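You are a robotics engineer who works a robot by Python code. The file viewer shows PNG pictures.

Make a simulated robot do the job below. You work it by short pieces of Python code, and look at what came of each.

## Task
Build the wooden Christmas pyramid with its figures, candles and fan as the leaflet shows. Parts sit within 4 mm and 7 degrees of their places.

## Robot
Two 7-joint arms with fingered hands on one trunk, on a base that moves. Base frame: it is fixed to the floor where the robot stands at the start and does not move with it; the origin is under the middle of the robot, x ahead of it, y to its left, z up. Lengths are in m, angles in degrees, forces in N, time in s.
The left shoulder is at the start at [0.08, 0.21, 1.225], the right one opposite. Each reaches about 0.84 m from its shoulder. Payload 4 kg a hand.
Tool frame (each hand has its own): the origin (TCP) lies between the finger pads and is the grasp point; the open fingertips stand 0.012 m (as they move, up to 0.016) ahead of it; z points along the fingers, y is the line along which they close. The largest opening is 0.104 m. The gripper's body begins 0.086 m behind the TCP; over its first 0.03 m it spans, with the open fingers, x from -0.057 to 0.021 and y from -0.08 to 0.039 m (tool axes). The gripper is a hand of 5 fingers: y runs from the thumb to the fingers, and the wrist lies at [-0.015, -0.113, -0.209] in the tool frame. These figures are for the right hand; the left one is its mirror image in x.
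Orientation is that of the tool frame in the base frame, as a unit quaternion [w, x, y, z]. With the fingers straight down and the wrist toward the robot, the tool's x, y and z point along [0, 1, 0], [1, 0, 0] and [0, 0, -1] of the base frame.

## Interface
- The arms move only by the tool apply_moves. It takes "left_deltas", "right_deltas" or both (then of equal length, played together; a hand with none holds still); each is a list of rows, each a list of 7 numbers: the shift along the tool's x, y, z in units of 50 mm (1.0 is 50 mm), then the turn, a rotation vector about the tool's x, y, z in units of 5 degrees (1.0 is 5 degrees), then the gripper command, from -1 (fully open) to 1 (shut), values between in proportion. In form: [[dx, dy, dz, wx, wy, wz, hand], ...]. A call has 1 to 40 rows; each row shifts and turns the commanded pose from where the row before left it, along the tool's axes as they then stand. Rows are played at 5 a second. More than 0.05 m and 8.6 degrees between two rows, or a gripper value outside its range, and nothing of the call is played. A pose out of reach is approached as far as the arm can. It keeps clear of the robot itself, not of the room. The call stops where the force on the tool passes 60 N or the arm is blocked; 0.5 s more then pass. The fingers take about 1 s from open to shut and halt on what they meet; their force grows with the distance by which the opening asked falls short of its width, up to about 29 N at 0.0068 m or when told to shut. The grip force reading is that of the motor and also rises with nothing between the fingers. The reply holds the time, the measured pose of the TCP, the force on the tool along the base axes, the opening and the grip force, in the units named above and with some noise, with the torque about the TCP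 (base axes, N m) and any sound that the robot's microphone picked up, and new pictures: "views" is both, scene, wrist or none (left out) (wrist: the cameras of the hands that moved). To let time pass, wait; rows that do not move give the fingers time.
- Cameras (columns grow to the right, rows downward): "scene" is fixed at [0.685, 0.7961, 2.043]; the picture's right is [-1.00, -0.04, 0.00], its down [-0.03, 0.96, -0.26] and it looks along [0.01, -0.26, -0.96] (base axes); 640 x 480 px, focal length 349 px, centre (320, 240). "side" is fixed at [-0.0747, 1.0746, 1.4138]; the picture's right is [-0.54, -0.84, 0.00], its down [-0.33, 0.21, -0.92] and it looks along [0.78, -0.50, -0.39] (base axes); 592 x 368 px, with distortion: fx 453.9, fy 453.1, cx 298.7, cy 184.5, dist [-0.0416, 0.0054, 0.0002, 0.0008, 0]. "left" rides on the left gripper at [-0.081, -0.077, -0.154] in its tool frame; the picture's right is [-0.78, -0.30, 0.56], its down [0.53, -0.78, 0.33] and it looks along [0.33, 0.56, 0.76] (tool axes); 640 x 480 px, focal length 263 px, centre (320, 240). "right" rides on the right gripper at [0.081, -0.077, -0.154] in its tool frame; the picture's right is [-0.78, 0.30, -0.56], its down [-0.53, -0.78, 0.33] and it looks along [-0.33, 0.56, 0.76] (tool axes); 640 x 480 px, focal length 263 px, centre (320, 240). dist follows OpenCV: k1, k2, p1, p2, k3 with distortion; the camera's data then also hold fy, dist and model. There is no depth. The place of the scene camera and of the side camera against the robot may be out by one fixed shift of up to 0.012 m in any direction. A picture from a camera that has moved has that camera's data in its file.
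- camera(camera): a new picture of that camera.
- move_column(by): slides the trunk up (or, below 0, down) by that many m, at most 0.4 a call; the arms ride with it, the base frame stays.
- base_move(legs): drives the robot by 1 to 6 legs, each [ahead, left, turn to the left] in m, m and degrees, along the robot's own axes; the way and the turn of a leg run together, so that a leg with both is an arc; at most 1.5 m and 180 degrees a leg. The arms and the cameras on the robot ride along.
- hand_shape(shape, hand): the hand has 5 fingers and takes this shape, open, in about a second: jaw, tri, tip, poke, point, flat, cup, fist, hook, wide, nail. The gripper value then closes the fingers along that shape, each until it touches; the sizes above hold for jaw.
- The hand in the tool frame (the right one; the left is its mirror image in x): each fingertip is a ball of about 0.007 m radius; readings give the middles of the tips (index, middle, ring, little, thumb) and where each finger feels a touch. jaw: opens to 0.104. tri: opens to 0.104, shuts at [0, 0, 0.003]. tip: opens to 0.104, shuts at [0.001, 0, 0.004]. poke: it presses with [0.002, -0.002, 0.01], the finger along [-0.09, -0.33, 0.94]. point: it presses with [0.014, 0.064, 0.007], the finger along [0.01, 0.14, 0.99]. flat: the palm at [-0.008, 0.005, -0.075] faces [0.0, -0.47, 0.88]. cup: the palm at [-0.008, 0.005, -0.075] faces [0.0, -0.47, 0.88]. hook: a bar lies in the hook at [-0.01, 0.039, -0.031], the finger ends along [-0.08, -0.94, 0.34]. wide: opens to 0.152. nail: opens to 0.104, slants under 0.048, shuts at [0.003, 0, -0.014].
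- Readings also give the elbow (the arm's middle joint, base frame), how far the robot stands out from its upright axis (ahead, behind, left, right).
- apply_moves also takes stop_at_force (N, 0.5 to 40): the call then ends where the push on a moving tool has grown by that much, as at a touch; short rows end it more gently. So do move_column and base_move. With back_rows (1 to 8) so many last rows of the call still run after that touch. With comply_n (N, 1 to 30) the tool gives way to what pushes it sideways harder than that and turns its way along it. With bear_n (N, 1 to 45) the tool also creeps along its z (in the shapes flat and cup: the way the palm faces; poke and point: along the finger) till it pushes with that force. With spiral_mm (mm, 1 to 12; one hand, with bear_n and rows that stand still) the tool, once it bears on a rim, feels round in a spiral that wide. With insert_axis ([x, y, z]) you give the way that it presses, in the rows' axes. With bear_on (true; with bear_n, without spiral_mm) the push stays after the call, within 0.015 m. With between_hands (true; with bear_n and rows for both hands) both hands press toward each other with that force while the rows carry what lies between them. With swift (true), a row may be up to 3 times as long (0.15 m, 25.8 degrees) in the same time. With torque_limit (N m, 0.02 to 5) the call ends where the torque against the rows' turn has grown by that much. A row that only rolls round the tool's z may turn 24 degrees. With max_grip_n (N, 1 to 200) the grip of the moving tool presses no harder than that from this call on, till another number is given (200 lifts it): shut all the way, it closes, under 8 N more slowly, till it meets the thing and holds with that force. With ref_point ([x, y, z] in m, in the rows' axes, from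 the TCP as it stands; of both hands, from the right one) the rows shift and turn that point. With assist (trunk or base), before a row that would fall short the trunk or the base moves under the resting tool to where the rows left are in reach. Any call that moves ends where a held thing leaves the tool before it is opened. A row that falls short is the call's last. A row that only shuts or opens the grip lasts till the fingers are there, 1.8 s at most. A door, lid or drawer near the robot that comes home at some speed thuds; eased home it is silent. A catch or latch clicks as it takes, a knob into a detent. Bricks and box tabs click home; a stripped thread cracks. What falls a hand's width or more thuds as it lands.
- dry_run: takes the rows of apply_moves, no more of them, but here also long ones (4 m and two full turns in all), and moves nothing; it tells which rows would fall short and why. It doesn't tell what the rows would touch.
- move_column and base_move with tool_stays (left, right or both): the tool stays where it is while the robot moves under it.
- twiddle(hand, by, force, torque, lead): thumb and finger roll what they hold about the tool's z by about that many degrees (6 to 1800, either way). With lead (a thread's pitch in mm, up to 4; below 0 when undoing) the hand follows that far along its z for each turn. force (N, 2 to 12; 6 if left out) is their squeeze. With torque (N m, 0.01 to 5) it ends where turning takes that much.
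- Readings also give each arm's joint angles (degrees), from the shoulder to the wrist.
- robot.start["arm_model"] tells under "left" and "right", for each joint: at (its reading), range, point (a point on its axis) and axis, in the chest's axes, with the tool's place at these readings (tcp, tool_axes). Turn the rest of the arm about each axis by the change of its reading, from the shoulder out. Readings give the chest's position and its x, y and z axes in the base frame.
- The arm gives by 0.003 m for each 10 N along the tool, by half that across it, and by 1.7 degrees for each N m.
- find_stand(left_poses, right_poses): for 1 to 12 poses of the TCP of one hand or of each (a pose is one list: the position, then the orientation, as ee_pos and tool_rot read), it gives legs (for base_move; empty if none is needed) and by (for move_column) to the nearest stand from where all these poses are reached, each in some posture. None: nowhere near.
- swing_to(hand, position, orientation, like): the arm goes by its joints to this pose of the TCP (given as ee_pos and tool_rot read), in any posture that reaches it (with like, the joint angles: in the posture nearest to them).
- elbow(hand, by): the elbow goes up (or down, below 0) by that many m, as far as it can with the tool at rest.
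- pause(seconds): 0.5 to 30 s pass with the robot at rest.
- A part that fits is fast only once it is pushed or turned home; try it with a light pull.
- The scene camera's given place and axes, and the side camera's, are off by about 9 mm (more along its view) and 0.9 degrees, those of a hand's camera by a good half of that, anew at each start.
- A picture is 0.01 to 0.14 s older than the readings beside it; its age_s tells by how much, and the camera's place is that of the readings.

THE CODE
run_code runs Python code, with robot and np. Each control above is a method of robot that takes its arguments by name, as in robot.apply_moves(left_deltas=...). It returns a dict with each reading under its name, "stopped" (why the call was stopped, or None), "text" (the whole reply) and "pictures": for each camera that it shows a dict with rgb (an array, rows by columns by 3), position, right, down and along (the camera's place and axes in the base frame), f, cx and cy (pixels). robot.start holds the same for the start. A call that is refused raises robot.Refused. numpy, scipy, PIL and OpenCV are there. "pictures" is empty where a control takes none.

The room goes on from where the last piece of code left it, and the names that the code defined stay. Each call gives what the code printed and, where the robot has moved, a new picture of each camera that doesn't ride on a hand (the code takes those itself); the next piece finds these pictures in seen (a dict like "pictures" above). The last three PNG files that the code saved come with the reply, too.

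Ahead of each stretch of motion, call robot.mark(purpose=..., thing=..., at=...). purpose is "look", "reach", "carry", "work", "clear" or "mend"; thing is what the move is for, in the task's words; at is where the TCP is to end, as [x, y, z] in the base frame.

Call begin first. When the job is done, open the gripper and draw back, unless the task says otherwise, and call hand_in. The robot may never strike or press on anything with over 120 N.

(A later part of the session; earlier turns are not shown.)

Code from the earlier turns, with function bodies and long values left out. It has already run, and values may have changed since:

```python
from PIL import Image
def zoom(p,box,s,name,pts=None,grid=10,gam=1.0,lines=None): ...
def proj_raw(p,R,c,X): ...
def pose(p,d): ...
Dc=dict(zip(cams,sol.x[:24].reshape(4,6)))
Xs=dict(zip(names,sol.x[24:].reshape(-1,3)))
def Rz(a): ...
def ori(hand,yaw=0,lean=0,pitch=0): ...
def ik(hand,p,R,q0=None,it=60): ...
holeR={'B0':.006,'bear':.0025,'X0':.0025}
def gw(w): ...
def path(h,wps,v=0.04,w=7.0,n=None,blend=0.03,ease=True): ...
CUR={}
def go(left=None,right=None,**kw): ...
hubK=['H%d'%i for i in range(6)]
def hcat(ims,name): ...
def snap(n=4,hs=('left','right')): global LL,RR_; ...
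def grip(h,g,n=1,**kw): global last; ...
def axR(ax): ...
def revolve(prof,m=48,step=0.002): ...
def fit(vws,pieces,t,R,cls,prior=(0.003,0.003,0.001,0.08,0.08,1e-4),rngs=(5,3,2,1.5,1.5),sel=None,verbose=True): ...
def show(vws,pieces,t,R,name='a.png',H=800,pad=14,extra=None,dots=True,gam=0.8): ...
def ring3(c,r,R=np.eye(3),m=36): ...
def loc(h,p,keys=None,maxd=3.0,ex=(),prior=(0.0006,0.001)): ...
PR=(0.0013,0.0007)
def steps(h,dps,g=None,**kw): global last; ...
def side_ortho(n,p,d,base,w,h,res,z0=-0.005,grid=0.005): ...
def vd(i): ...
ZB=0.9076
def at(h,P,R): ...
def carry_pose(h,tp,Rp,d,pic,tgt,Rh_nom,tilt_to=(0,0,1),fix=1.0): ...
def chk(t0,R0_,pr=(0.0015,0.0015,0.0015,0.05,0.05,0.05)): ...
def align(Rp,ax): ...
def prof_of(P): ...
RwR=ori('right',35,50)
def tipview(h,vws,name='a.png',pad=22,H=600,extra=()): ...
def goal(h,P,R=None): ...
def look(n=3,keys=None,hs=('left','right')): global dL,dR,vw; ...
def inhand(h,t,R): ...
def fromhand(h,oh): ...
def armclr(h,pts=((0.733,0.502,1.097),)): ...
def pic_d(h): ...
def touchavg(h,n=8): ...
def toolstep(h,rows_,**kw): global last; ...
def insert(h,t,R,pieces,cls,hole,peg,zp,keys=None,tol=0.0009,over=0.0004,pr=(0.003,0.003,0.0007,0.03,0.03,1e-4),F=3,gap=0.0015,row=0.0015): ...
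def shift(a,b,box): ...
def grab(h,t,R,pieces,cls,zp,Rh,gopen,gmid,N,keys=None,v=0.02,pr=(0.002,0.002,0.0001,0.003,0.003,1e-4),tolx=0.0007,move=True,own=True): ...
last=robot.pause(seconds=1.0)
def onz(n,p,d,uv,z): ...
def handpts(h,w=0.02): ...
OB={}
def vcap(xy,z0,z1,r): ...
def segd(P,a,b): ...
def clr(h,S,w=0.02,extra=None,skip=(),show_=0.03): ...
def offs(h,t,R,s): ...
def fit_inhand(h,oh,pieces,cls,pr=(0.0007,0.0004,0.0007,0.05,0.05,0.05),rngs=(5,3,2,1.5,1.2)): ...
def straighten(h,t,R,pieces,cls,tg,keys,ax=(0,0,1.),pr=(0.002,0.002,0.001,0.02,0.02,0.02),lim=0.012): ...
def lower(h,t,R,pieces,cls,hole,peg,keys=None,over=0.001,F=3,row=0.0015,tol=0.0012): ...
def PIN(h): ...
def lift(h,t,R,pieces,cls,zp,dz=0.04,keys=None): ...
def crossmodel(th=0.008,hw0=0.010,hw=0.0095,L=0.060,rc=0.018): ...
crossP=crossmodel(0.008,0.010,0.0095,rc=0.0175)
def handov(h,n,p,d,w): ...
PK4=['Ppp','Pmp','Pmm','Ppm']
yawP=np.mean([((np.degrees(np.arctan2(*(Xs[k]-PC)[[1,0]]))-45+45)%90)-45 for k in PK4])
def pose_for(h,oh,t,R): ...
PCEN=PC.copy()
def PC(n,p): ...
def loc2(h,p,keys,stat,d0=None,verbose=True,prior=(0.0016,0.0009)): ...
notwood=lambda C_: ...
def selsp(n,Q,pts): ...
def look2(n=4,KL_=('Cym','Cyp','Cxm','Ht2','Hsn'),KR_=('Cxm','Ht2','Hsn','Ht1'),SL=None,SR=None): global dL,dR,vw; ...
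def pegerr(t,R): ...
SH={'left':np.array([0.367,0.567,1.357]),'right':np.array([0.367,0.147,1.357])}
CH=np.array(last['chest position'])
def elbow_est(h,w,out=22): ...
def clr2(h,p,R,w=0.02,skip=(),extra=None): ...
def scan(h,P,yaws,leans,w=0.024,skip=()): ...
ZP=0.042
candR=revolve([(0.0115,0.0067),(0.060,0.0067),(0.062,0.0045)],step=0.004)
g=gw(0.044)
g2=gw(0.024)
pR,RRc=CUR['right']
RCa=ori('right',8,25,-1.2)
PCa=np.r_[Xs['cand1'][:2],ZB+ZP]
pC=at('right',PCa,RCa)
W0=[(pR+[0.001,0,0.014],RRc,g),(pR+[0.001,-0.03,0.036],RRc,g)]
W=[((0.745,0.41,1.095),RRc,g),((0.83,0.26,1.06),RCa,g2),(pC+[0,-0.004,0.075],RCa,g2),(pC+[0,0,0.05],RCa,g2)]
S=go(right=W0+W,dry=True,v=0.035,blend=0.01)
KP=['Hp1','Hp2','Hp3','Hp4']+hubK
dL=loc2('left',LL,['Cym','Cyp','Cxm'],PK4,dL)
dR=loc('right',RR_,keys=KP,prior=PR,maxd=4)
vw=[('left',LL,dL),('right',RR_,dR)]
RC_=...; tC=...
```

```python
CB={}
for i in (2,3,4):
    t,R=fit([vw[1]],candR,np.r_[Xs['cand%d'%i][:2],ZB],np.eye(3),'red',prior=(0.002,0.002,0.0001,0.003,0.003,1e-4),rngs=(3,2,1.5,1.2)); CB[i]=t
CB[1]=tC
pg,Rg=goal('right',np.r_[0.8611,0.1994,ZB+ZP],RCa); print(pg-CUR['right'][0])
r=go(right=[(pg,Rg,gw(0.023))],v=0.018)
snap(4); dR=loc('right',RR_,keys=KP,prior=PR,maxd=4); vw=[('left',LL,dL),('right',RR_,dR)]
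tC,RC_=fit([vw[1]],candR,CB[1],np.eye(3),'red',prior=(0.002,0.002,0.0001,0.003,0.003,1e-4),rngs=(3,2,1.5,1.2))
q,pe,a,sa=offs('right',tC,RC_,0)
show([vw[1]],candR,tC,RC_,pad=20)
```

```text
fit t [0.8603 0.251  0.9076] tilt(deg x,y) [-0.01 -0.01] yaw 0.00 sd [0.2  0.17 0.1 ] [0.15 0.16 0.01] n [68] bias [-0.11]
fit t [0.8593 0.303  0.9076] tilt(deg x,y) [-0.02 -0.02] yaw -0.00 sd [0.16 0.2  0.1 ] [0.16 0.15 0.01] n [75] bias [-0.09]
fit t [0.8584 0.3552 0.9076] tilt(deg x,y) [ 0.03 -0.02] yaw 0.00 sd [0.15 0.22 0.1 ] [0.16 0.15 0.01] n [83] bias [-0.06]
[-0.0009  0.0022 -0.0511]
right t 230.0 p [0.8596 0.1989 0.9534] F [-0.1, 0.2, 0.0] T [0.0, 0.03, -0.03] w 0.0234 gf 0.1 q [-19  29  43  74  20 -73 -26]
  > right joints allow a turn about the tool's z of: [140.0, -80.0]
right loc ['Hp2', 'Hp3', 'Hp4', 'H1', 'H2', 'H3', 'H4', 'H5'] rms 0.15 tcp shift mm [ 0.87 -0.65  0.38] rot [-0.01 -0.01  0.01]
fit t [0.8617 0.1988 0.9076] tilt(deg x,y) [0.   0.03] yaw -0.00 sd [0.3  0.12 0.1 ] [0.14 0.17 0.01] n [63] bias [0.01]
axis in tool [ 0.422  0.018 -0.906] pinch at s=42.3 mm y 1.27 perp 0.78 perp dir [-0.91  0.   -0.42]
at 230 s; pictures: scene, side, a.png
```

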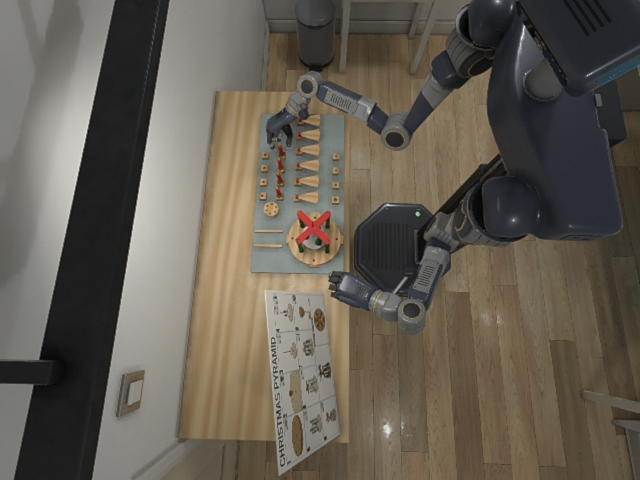

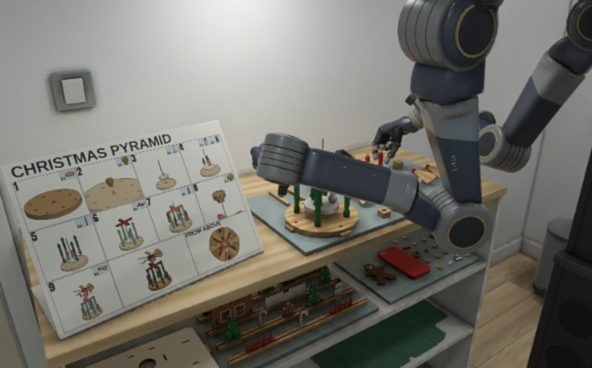

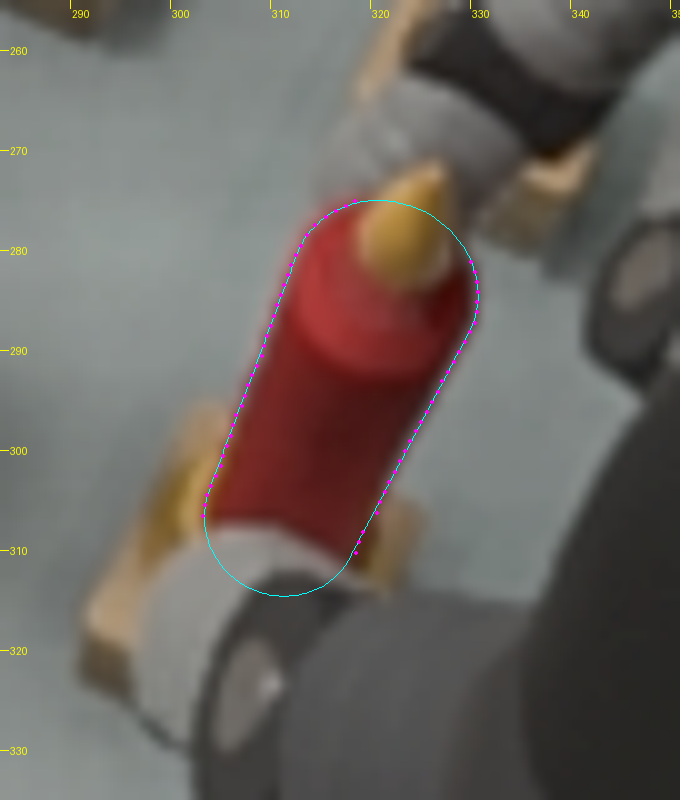

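```python
def PIN(h): return np.array([-0.00075,-0.0003,0.0040]) if h=='right' else np.array([0.0003,0.0,0.003])
def relook(h,keys,n=3):
    global dL,dR,vw
    snap(n,(h,))
    if h=='right': dR=loc('right',RR_,keys=keys,prior=PR,maxd=4)
    else: dL=loc('left',LL,keys=keys,prior=PR,maxd=4)
    vw=[('left',LL,dL),('right',RR_,dR)]; return [(h,*pic_d(h))]
def touchoff(h,pe):
    t=last[h+'_touch']; ft=np.array(last[h+'_fingertips'])[[0,4]].mean(0); tm=np.mean([t[0],t[4]],0); print('touch says perp %.2f'%((tm-ft)@pe/0.55*1000))
def grab2(h,t,pieces,cls,keys,gmid,N,tol=0.0005,first=None):
    R=np.eye(3)
    for it in range(4):
        if it or first is None:
            v=relook(h,keys); t,R=fit(v,pieces,t,np.eye(3),cls,prior=(0.002,0.002,0.0001,0.002,0.002,1e-4),rngs=(3,2,1.5,1.2))
        q,pe,a,sa=offs(h,t,R,0); assert np.linalg.norm(q)<0.005
        if abs(q@pe)<tol and abs(q[1])<0.0014: break
        toolstep(h,[(q*0.85,gmid)])
    grip(h,1.0,2,max_grip_n=N); v=relook(h,keys)
    t,R=fit(v,pieces,t,R,cls,prior=(0.0004,0.0004,0.0002,0.02,0.02,1e-4),rngs=(3,2,1.5,1.2)); q,pe,a,sa=offs(h,t,R,0); touchoff(h,pe); grab2.o=q@pe
    show(v,pieces,t,R,pad=20); return t,R
tC2,RC2=grab2('right',tC,candR,'red',KP,gw(0.0195),7,first=True)
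```

```text
axis in tool [ 0.422  0.018 -0.906] pinch at s=42.2 mm y 1.57 perp 0.66 perp dir [-0.91  0.   -0.42]
right t 230.7 p [0.8613 0.1982 0.9531] F [-0.2, 0.0, 0.2] T [-0.04, 0.0, 0.0] w 0.02 gf 0.0 q [-19  29  43  74  20 -73 -26]
  > right joints allow a turn about the tool's z of: [140.0, -80.0]
right loc ['Hp2', 'Hp3', 'Hp4', 'H1', 'H2', 'H3', 'H4', 'H5'] rms 0.17 tcp shift mm [ 0.29 -0.33  0.49] rot [-0.02 -0.01  0.03]
fit t [0.8615 0.1992 0.9076] tilt(deg x,y) [-0.    0.02] yaw 0.00 sd [0.28 0.11 0.1 ] [0.11 0.11 0.01] n [52] bias [-0.04]
axis in tool [ 0.422  0.02  -0.906] pinch at s=42.0 mm y 0.31 perp -0.37 perp dir [-0.91  0.   -0.42]
right t 232.1 p [0.8612 0.1983 0.9529] F [0.9, -0.7, 0.0] T [-0.03, 0.02, 0.01] w 0.008 gf 6.7 q [-19  29  43  74  20 -72 -26]
  > left_mean force: [-0.05, 0.09, -0.01]
  > right_mean force: [0.02, 0.07, 0.32]
  > right_touch: [[0.0002, 0.0066, 0.0038], -, -, -, [0.0012, -0.0071, 0.0026]]
  > right joints allow a turn about the tool's z of: [140.0, -80.0]
  tips [[0.002, 0.0113, 0.0047], [0.0004, -0.0121, 0.0026]]
right loc ['Hp2', 'Hp3', 'Hp4', 'H1', 'H2', 'H3', 'H4', 'H5'] rms 0.15 tcp shift mm [ 0.7  -0.59  0.49] rot [-0.   -0.   -0.01]
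fit t [0.8615 0.1993 0.9076] tilt(deg x,y) [0.08 0.11] yaw -0.00 sd [0.38 0.28 0.2 ] [0.32 0.47 0.01] n [45] bias [0.03]
axis in tool [ 0.424  0.022 -0.906] pinch at s=41.8 mm y 0.11 perp -0.65 perp dir [-0.91  0.   -0.42]
touch says perp 1.17
at 232 s; pictures: scene, side, a.png
```

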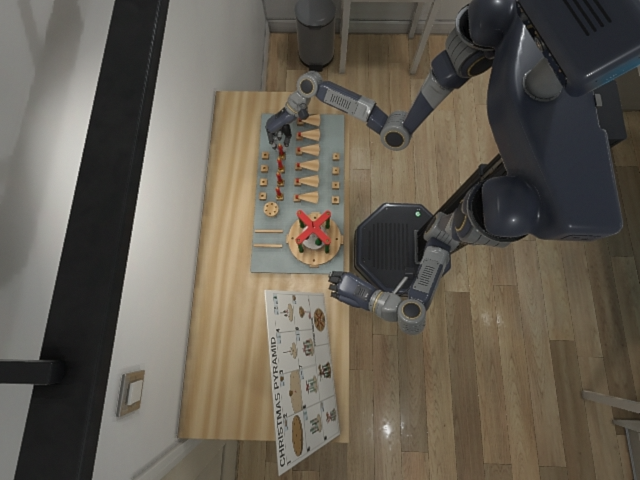

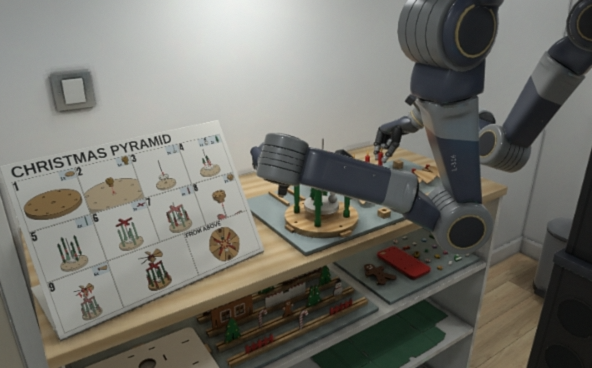

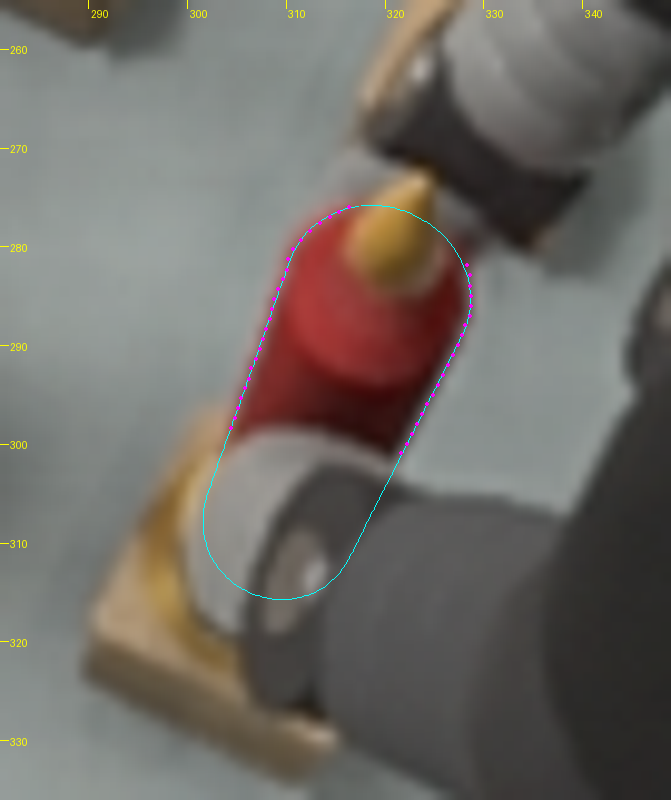

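```python
CPEG=0.0105
OB.pop('cand1')
robot.mark(purpose='carry',thing='first candle',at=[0.7316,0.4288,0.953])
oh=inhand('right',tC2,RC2)
r=steps('right',[[0,0,z] for z in (0.003,0.007,0.012,0.012,0.006)])
v=relook('right',KP); t,R=fit(v,candR,*fromhand('right',oh),'red',prior=(0.0004,0.001,0.0002,0.02,0.02,1e-4),rngs=(3,2,1.5,1.2)); q,pe,a,sa=offs('right',t,R,0); touchoff('right',pe)
assert abs(q@pe)<0.0012
oh=inhand('right',t,R)
pH,RH=carry_pose('right',t,R,dR,RR_,Xs['Cym']+[0,0,CPEG+0.007],ori('right',0,25,-1.2)); print(pH)
ex=(oh[0]+np.linspace(-0.005,0.075,17)[:,None]*oh[1][:,2],np.r_[0.004,0.0105,0.008,[0.007]*11,[0.003]*3])
W=[((0.81,0.205,1.0),RCa,1.0),((0.76,0.32,1.0),RH,1.0),((0.735,0.395,0.992),RH,1.0),(pH+[0,-0.007,0.008],RH,1.0),(pH,RH,1.0)]
S=path('right',W,0.022,5,None,0.02,True); clr('right',S,w=0.012,extra=ex)
r=go(right=W,v=0.022,w=5,blend=0.02); assert not r['stopped']
look2(4,KL_=('Cyp','Cxm','Ht2'),KR_=('Cxm','Cyp','Cxp','Ht2','Hsn','Hp4')+tuple(hubK))
tC3,RC3=fit(vw,candR,*fromhand('right',oh),'red',prior=(0.002,0.002,0.001,0.05,0.05,1e-4),rngs=(4,3,2,1.5,1.2))
print('peg tip - hole',(tC3-CPEG*RC3[:,2]-Xs['Cym'])*1000); offs('right',tC3,RC3,0)
show(vw,candR,tC3,RC3,pad=30,extra=[ring3(Xs['Cym'],0.004,np.eye(3))])
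hcat([side_ortho('left',LL,dL,tC3,0.05,0.05,0.00008,z0=-0.028)],'b.png')
```

```text
right t 233.6 p [0.8624 0.1996 0.993 ] F [-1.0, -0.2, -0.6] T [-0.02, 0.01, 0.02] w 0.0083 gf 7.5 q [-18  31  42  79  18 -78 -22]
  > right_touch: [[-0.0003, 0.0063, 0.0039], -, -, -, [0.0008, -0.0069, 0.0027]]
  > right joints allow a turn about the tool's z of: [140.0, -90.0]
right loc ['Hp2', 'Hp3', 'Hp4', 'H1', 'H2', 'H3', 'H4', 'H5'] rms 0.17 tcp shift mm [ 0.01 -1.78  0.6 ] rot [-0.01 -0.01  0.02]
fit t [0.862  0.1991 0.9478] tilt(deg x,y) [-0.35 -0.01] yaw -0.13 sd [0.38 0.39 0.2 ] [0.44 0.48 0.01] n [42] bias [0.02]
axis in tool [ 0.423  0.014 -0.906] pinch at s=41.8 mm y -0.32 perp -0.39 perp dir [-0.91  0.   -0.42]
touch says perp 1.28
[0.7321 0.4292 0.9702]
zmin 0.9139; Pmm 0.022 (row 14 at [0.0, -0.031, -0.023]); Ppm 0.023 (row 14 at [0.004, 0.026, -0.017]); crossA 0.029 (row 14 at [0.002, -0.047, -0.06]); crossB 0.029 (row 14 at [0.009, 0.041, -0.06]); snow 0.030 (row 14 at [0.0, -0.013, 0.003])
right t 237.0 p [0.73   0.4292 0.9699] F [0.5, 0.2, 0.0] T [0.01, 0.03, -0.01] w 0.0083 gf 7.4 q [-61   9  28  97  -7 -60  40]
  > right_touch: [[-0.0003, 0.0057, 0.0043], -, -, -, [0.0013, -0.0065, 0.0022]]
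  > right joints allow a turn about the tool's z of: [170.0, -200.0]
left loc ['Cyp', 'Cxm', 'Ppp', 'Pmp', 'Pmm'] rms 1.1 sd tcp shift mm [-0.34  0.57  2.22] rot [-0.   -0.01 -0.02]
right loc ['Cxm', 'Cyp', 'Cxp', 'H1', 'H2', 'H3', 'H4', 'Pmp', 'Pmm', 'Ppm'] rms 1.4 sd tcp shift mm [-0.34 -2.11  0.73] rot [ 0.03  0.   -0.13]
fit t [0.729  0.4283 0.9248] tilt(deg x,y) [0.1  0.26] yaw -7.69 sd [0.9  0.44 0.8 ] [0.49 0.87 0.01] n [34, 43] bias [0.09 0.06]
peg tip - hole [-2.6238 -0.5961  6.7464]
axis in tool [ 0.424  0.016 -0.905] pinch at s=41.9 mm y -0.36 perp -0.39 perp dir [-0.91  0.   -0.42]
at 237 s; pictures: scene, side, a.png, b.png
```

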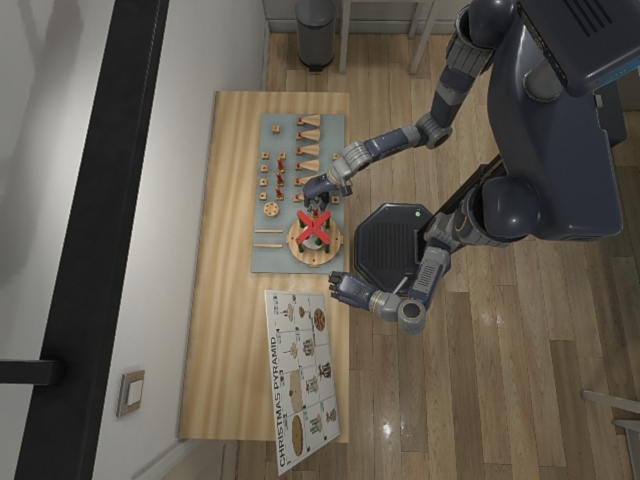

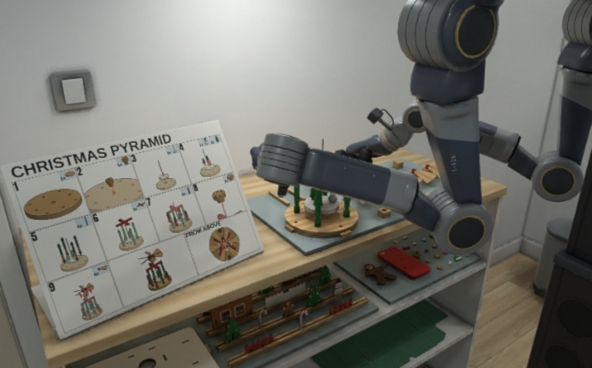

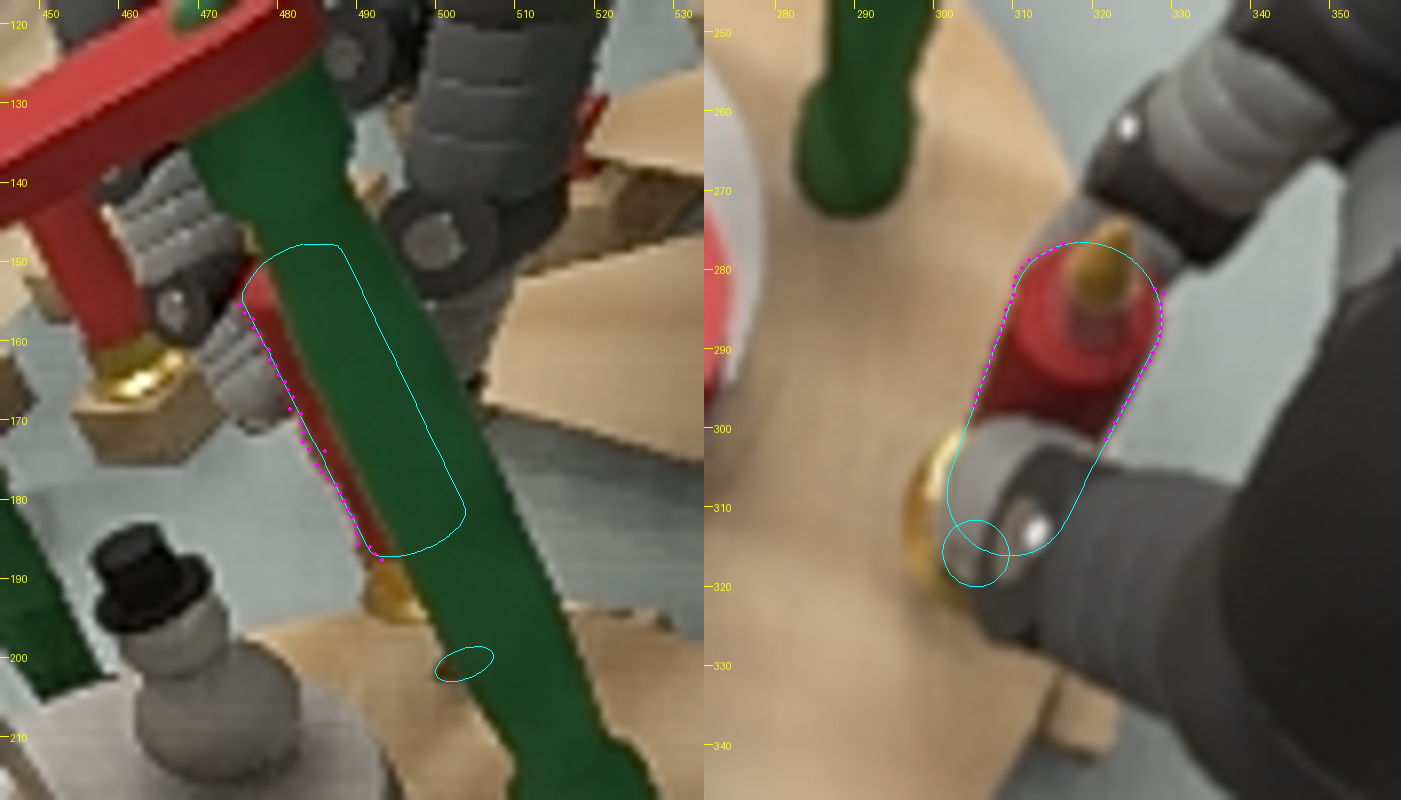

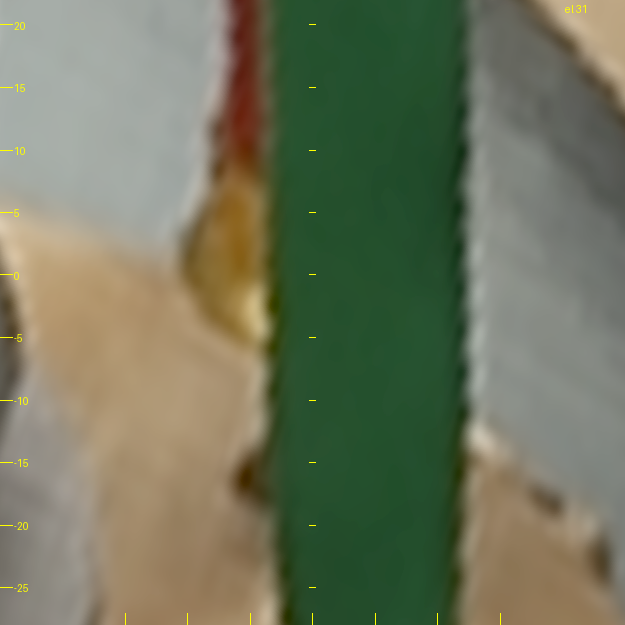

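```python
def insert2(h,t,R,pieces,cls,hole,peg,lk,tol=0.0008,over=0.001,pr=(0.0007,0.0007,0.0004,0.01,0.01,1e-4),F=3,gap=0.002,row=0.0015,maxit=3):
    for it in range(maxit+1):
        e=hole-(t-peg*R[:,2]); assert np.linalg.norm(e[:2])<0.008 and -0.013<e[2]<0.001,e
        if np.linalg.norm(e[:2])<tol and (it>0 or e[2]>-0.004): break
        assert it<maxit
        oh=inhand(h,t,R); dz=min(0,e[2]+gap)
        steps(h,[[e[0]*0.65,e[1]*0.65,dz*0.5],[e[0]*0.3,e[1]*0.3,dz*0.5]]); lk()
        t,R=fit(vw,pieces,*fromhand(h,oh),cls,prior=pr,rngs=(3,2,1.5,1.2)); print('peg tip - hole',(t-peg*R[:,2]-hole)*1000)
    oh=inhand(h,t,R); D=-e[2]+peg+over; n=int(np.ceil((D-0.0005)/row))
    r=steps(h,[[e[0],e[1],-0.0005]]+[[0,0,-(D-0.0005)/n]]*n,stop_at_force=F); print('stopped:',r['stopped'])
    lk(); t,R=fit(vw,pieces,*fromhand(h,oh),cls,prior=(0.001,0.001,0.0015,0.05,0.05,1e-4),rngs=(4,3,2,1.5,1.2)); print('shoulder - hole',(t-hole)*1000)
    show(vw,pieces,t,R,pad=30,extra=[ring3(hole,0.004,np.eye(3))]); return t,R
lk=lambda:look2(4,KL_=('Cyp','Cxm','Ht2'),KR_=('Cxm','Cyp','Cxp','Ht2','Hsn','Hp4'))
lk(); tC3,RC3=fit(vw,candR,*fromhand('right',oh),'red',prior=(0.0007,0.0007,0.0004,0.01,0.01,1e-4),rngs=(3,2,1.5,1.2))
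tC4,RC4=insert2('right',tC3,RC3,candR,'red',Xs['Cym'],CPEG,lk,gap=0.0025)
```

```text
left loc ['Cyp', 'Cxm', 'Ppp', 'Pmp', 'Pmm'] rms 1.1 sd tcp shift mm [-0.36  0.58  2.25] rot [-0.   -0.01 -0.02]
right loc ['Cxm', 'Ht2', 'Pmp', 'Pmm', 'Ppm'] rms 1.1 sd tcp shift mm [-0.16 -1.81  0.51] rot [0.01 0.01 0.01]
fit t [0.7292 0.4286 0.9247] tilt(deg x,y) [-0.02  0.22] yaw -7.55 sd [0.44 0.29 0.37] [0.33 0.42 0.01] n [36, 43] bias [-0.07  0.06]
right t 237.7 p [0.7331 0.4285 0.9651] F [0.3, 0.4, 1.0] T [-0.01, -0.02, 0.02] w 0.0083 gf 6.9 q [-61   9  28  96  -7 -59  40]
  > right_touch: [[-0.0002, 0.0057, 0.0036], -, -, -, [0.0009, -0.0069, 0.0031]]
  > right joints allow a turn about the tool's z of: [170.0, -200.0]
left loc ['Cyp', 'Cxm', 'Ppp', 'Pmp', 'Pmm'] rms 1.1 sd tcp shift mm [-0.22  0.52  2.16] rot [-0.   -0.01 -0.01]
right loc ['Cxm', 'Cyp', 'Cxp', 'Ht2', 'Pmp', 'Pmm', 'Ppm'] rms 2.3 sd tcp shift mm [-0.71 -0.79  0.38] rot [0.02 0.   0.03]
fit t [0.7315 0.4288 0.9198] tilt(deg x,y) [0.22 0.43] yaw -7.67 sd [0.41 0.28 0.33] [0.31 0.41 0.01] n [36, 43] bias [-0.21  0.07]
peg tip - hole [-0.106  -0.1617  1.8066]
right t 240.2 p [0.733  0.43   0.9516] F [-0.4, -1.0, 0.6] T [-0.03, 0.01, 0.02] w 0.007 gf 6.2 q [-61   8  28  94  -7 -57  41]
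  > right_touch: [[0.0015, 0.0069, 0.0036], -, -, -, [0.001, -0.0061, 0.003]]
  > right joints allow a turn about the tool's z of: [170.0, -200.0]
stopped: None
left loc ['Cyp', 'Cxm', 'Ppp', 'Pmp', 'Pmm'] rms 1.1 sd tcp shift mm [-0.42  0.7   2.46] rot [-0.   -0.01 -0.02]
right loc ['Cxm', 'Ht2', 'Pmp', 'Pmm', 'Ppm'] rms 1.3 sd tcp shift mm [-0.3  -1.29  1.44] rot [0.02 0.01 0.01]
fit t [0.7317 0.4296 0.908 ] tilt(deg x,y) [1.4  1.14] yaw -7.54 sd [0.58 0.36 0.43] [0.41 0.66 0.01] n [41, 46] bias [-0.2   0.06]
shoulder - hole [0.0642 0.804  0.4278]
at 240 s; pictures: scene, side, a.png
```

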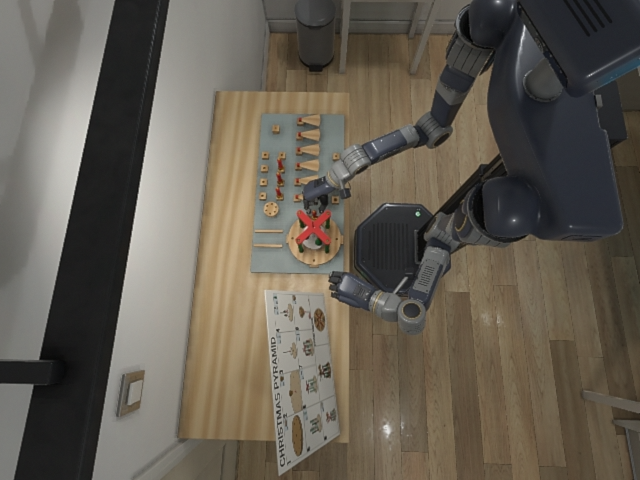

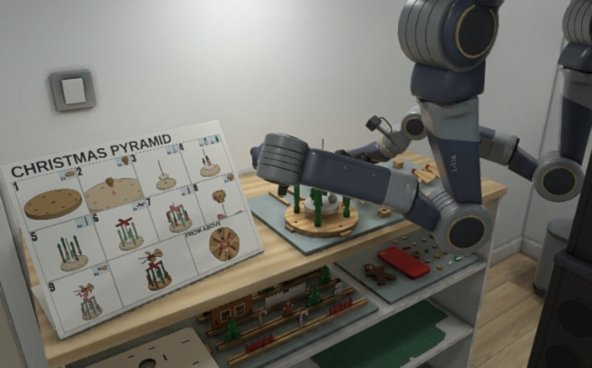

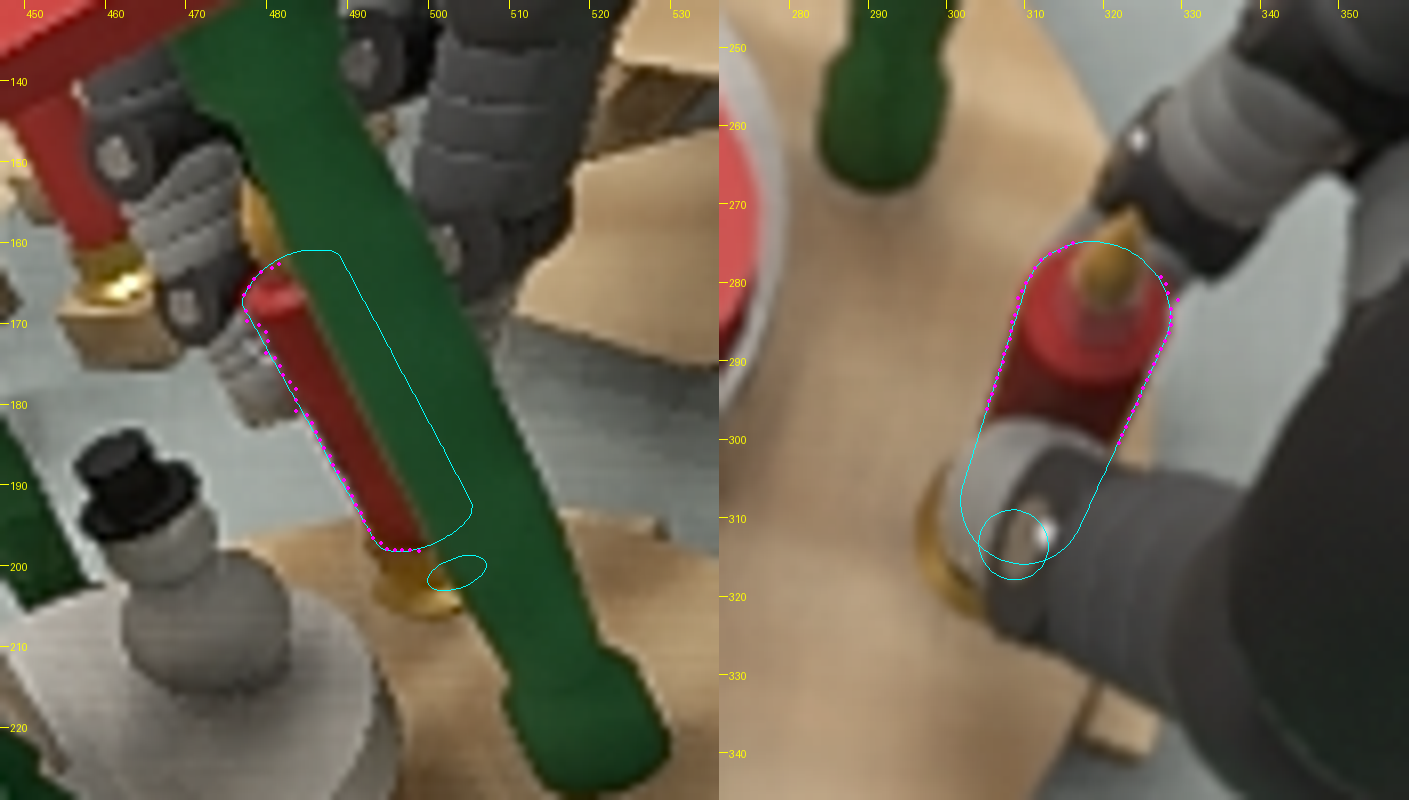

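```python
OB['Cym']=vcap(Xs['Cym'],0.9075,0.986,0.007)
def clrpath(h,S,w=0.024,skip=(),extra=None):
    c=[clr2(h,s[0],s[1],w,skip,extra) for s in S]; print(h,[(int(x[0]*1000),x[1][:6]) for x in c])
g=gw(0.024)
pR,RRc=CUR['right']; pwR=np.array([0.78,0.18,1.02])
W0=[(pR-RRc[:,2]*0.05,RRc,g)]
WR=[((0.745,0.32,1.02),ori('right',10,35),g),(pwR,RwR,g)]
RCl=ori('left',-60,20,-1.2); pC=at('left',CB[4]+[0,0,ZP],RCl)
WL=[((0.68,0.62,1.125),ori('left',-30,8,-15),g),((0.79,0.52,1.14),ori('left',-45,15,-3),g),((0.865,0.385,1.10),RCl,g),(pC+[0.002,0.002,0.08],RCl,g),(pC+[0,0,0.05],RCl,g)]
S=go(left=WL,dry=True,v=0.035,blend=0.02); clrpath('left',S['left'],skip=('cand4',))
S=go(right=W0+WR,dry=True,v=0.035,blend=0.02); clrpath('right',S['right'],skip=())
```

```text
16 rows; every row is in reach
left fingertips at the last pose, as now bent (base frame): [[0.868, 0.338, 1.002], [0.878, 0.373, 1.046], [0.892, 0.385, 1.049], [0.902, 0.393, 1.051], [0.849, 0.374, 1.002]]
left [(84, 'crossB'), (79, 'crossB'), (84, 'crossB'), (83, 'crossB'), (63, 'rod'), (54, 'rod'), (54, 'rod'), (56, 'rod'), (63, 'rod'), (67, 'crossB'), (72, 'crossB'), (87, 'crossB'), (85, 'rod'), (63, 'cand3'), (34, 'cand3'), (24, 'cand3')]
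10 rows; every row is in reach
right fingertips at the last pose, as now bent (base frame): [[0.785, 0.189, 1.018], [0.804, 0.135, 1.052], [0.812, 0.122, 1.043], [0.817, 0.111, 1.037], [0.766, 0.174, 1.019]]
right [(3, 'Cym'), (11, 'Cym'), (38, 'Cym'), (68, 'Cym'), (71, 'cand2'), (61, 'cand2'), (62, 'cand2'), (64, 'cand2'), (71, 'cand2'), (77, 'cand2')]
at 240 s; pictures: scene, side
```

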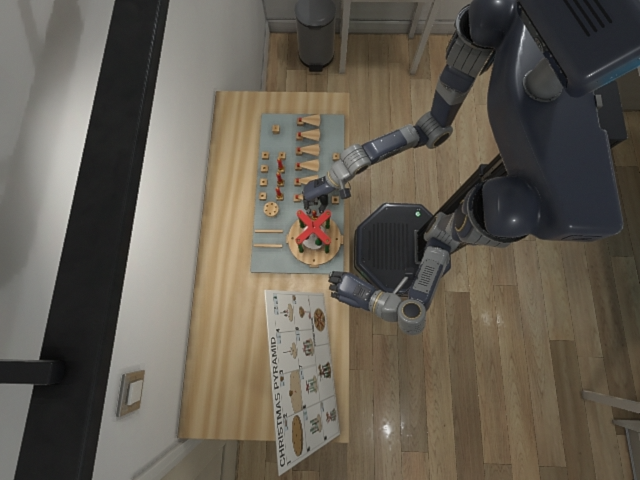

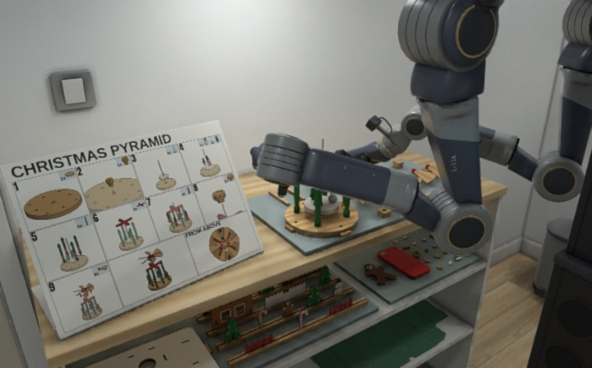

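```python
robot.mark(purpose='clear',thing='first candle',at=list(map(float,pwR)))
r=grip('right',g)
r=go(right=W0,v=0.022,ease=False)
robot.mark(purpose='reach',thing='second candle',at=list(map(float,pC)))
r=go(left=WL,right=WR,v=0.035,blend=0.02)
Xs['Hc1']=np.array([0.8614,0.1992,ZB]); holeR['Hc1']=0.004
KP=['Hp1','Hp2','Hp3','Hp4','Hc1']+hubK
KRW=('Cxm','Cxp','Ht2','Hsn','Ht1','Hp4','Hp3','Hp2')
snap(4); dL=loc('left',LL,keys=KP,prior=PR,maxd=4); dR=loc2('right',RR_,list(KRW),PK4); vw=[('left',LL,dL),('right',RR_,dR)]
armclr('left',pts=((0.7305,0.503,1.097),(0.772,0.546,1.048),(0.842,0.705,1.145)))
p,R=CUR['left']; print(elbow_est('left',p+R@[0.015,-0.113,-0.209]))
tC,RC_=fit(vw,candR,CB[4],np.eye(3),'red',prior=(0.002,0.002,0.0001,0.003,0.003,1e-4),rngs=(3,2,1.5,1.2))
fit([vw[1]],candR,Xs['Cym'],np.eye(3),'red',prior=(0.0003,0.0003,0.002,0.03,0.03,1e-4),rngs=(3,2,1.5,1.2))
show(vw,candR,tC,RC_,pad=20,dots=False)
hcat([Image.fromarray(LL['rgb']),Image.fromarray(RR_['rgb'])],'b.png')
```

```text
right t 241.7 p [0.7324 0.4282 0.9526] F [0.1, -0.5, -1.3] T [0.0, 0.0, 0.0] w 0.0254 gf 0.0 q [-61   8  28  94  -7 -57  41]
  > left_mean force: [0.03, 0.04, 0.06]
  > right_mean force: [0.3, -0.12, 0.38]
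  > right joints allow a turn about the tool's z of: [170.0, -200.0]
  tips [[-0.0011, 0.0203, 0.0042], [0.0014, -0.0197, 0.0032]]
right t 242.7 p [0.7309 0.4098 0.9963] F [0.4, -0.8, 0.4] T [-0.03, 0.04, 0.01] w 0.0247 gf 0.2 q [-58   9  28 102  -4 -65  37]
  > right joints allow a turn about the tool's z of: [180.0, -210.0]
left t 247.0 p [0.86   0.3563 1.0042] F [-0.3, 0.1, -0.9] T [0.0, 0.0, 0.02] w 0.0251 gf 0.1 q [  8  54 -40  46  70 -74 -38]
right t 247.0 p [0.7804 0.1789 1.0199] F [-0.3, -0.5, -0.2] T [0.0, 0.0, 0.0] w 0.0246 gf 0.0 q [   1   39   41   60   33 -113  -39]
  > left joints allow a turn about the tool's z of: [30.0, -130.0]
  > right joints allow a turn about the tool's z of: [150.0, -50.0]
left loc ['Hp1', 'Hp2', 'Hp3', 'Hc1', 'H0', 'H1', 'H2', 'H3', 'H4', 'H5'] rms 0.17 tcp shift mm [ 0.57 -0.88  1.06] rot [-0.   -0.01  0.  ]
right loc ['Cxm', 'Cxp', 'Ht2', 'Hsn', 'Ht1', 'Hp4', 'Hp3', 'Pmm', 'Ppm'] rms 1.2 sd tcp shift mm [ 0.31 -1.14  0.13] rot [-0.02  0.01  0.09]
left elbow [0.5947 0.6147 1.1702] wrist [0.874 0.5   1.193] dist to [0.7305 0.503  1.097 ] 0.1 u 0.53
left elbow [0.5947 0.6147 1.1702] wrist [0.874 0.5   1.193] dist to [0.772 0.546 1.048] 0.136 u 0.60
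left elbow [0.5947 0.6147 1.1702] wrist [0.874 0.5   1.193] dist to [0.842 0.705 1.145] 0.182 u 0.63
[0.5895 0.5883 1.1569]
fit t [0.8582 0.355  0.9076] tilt(deg x,y) [-0.01  0.01] yaw 0.00 sd [0.15 0.17 0.1 ] [0.16 0.15 0.01] n [42, 68] bias [ 0.2  -0.18]
fit t [0.7317 0.4289 0.9079] tilt(deg x,y) [0.4  0.44] yaw -0.00 sd [0.24 0.3  0.73] [1.34 0.37 0.01] n [62] bias [-0.18]
at 247 s; pictures: scene, side, a.png, b.png
```

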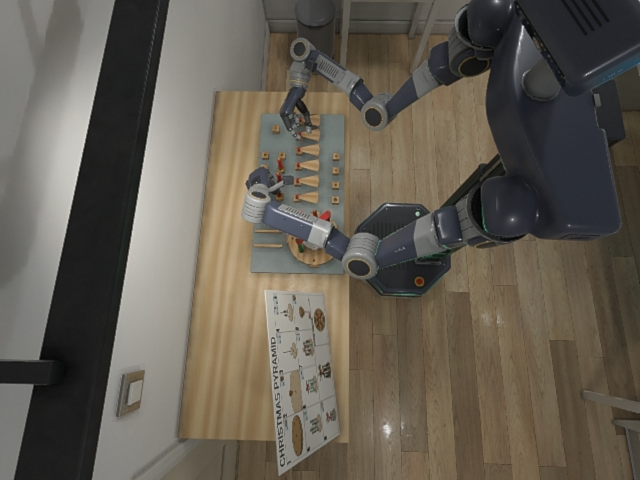

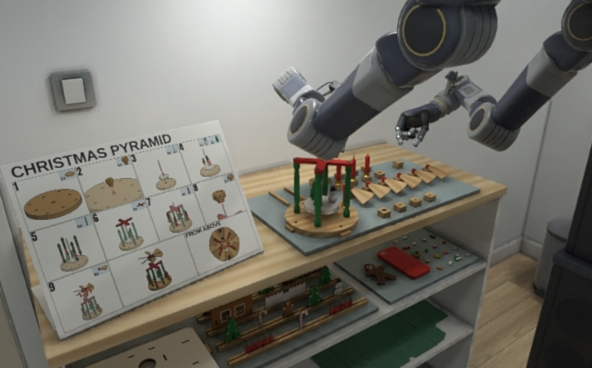

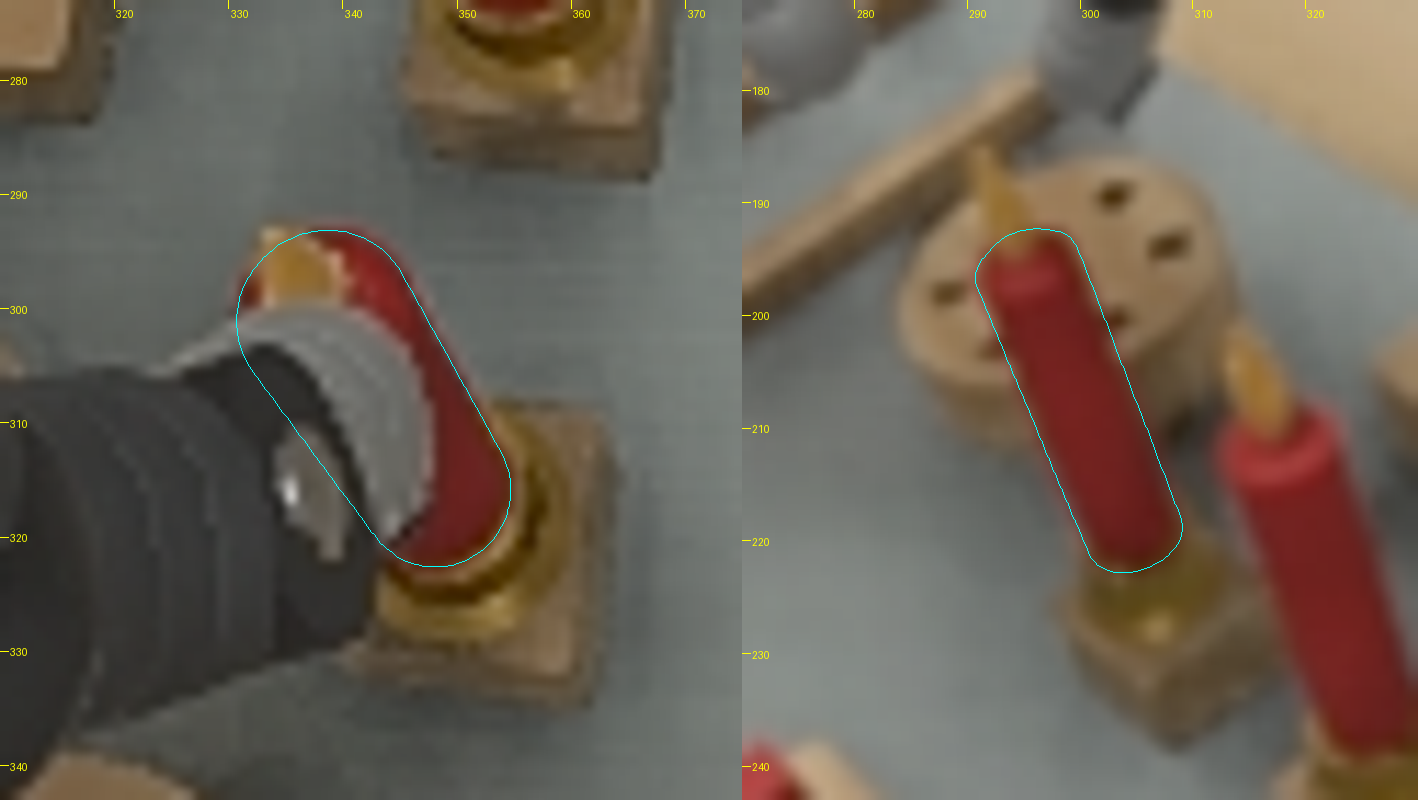

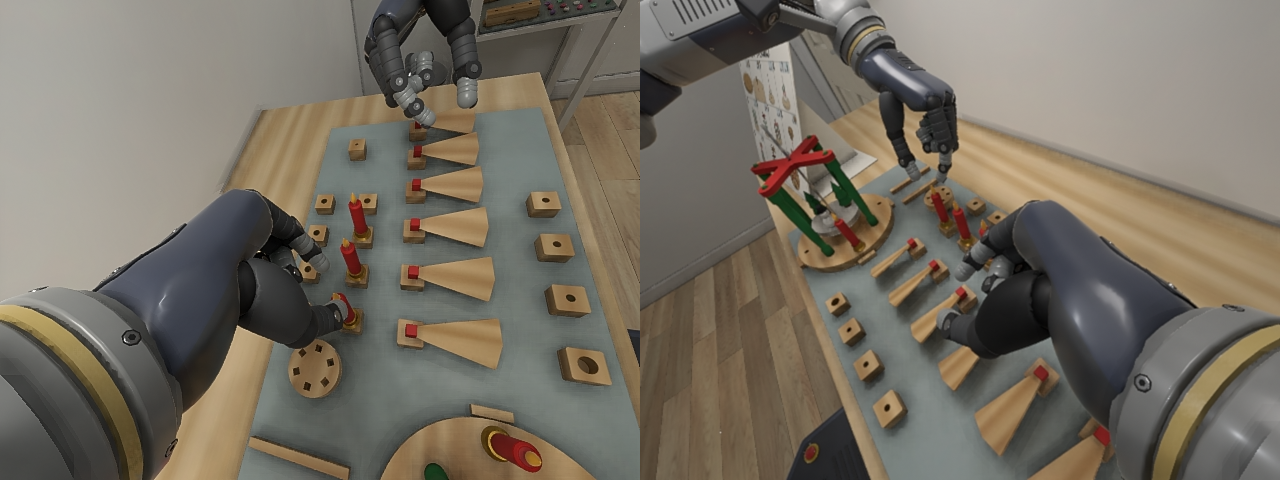

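```python
p,R=CUR['left']; wr=p+R@[0.015,-0.113,-0.209]; e=np.array(last['left_elbow'])
ps=pose(RR_,Dc['right']+dR); L=[[tuple(q) for q in proj_raw(RR_,*ps,np.linspace(wr,e,10))]]
for u in (0.15,0.35,0.47,0.6,0.8):
    q=wr+(e-wr)*u; L.append([tuple(x) for x in proj_raw(RR_,*ps,ring3(q,0.04,axR((e-wr)/np.linalg.norm(e-wr))))])
L.append([tuple(x) for x in proj_raw(RR_,*ps,np.array([[0.7305,0.503,1.05],[0.7305,0.503,1.097]]))])
zoom(RR_,(0,0,260,200),5,'a.png',grid=20,gam=0.8,lines=L)
```

```text
at 247 s; pictures: a.png
```

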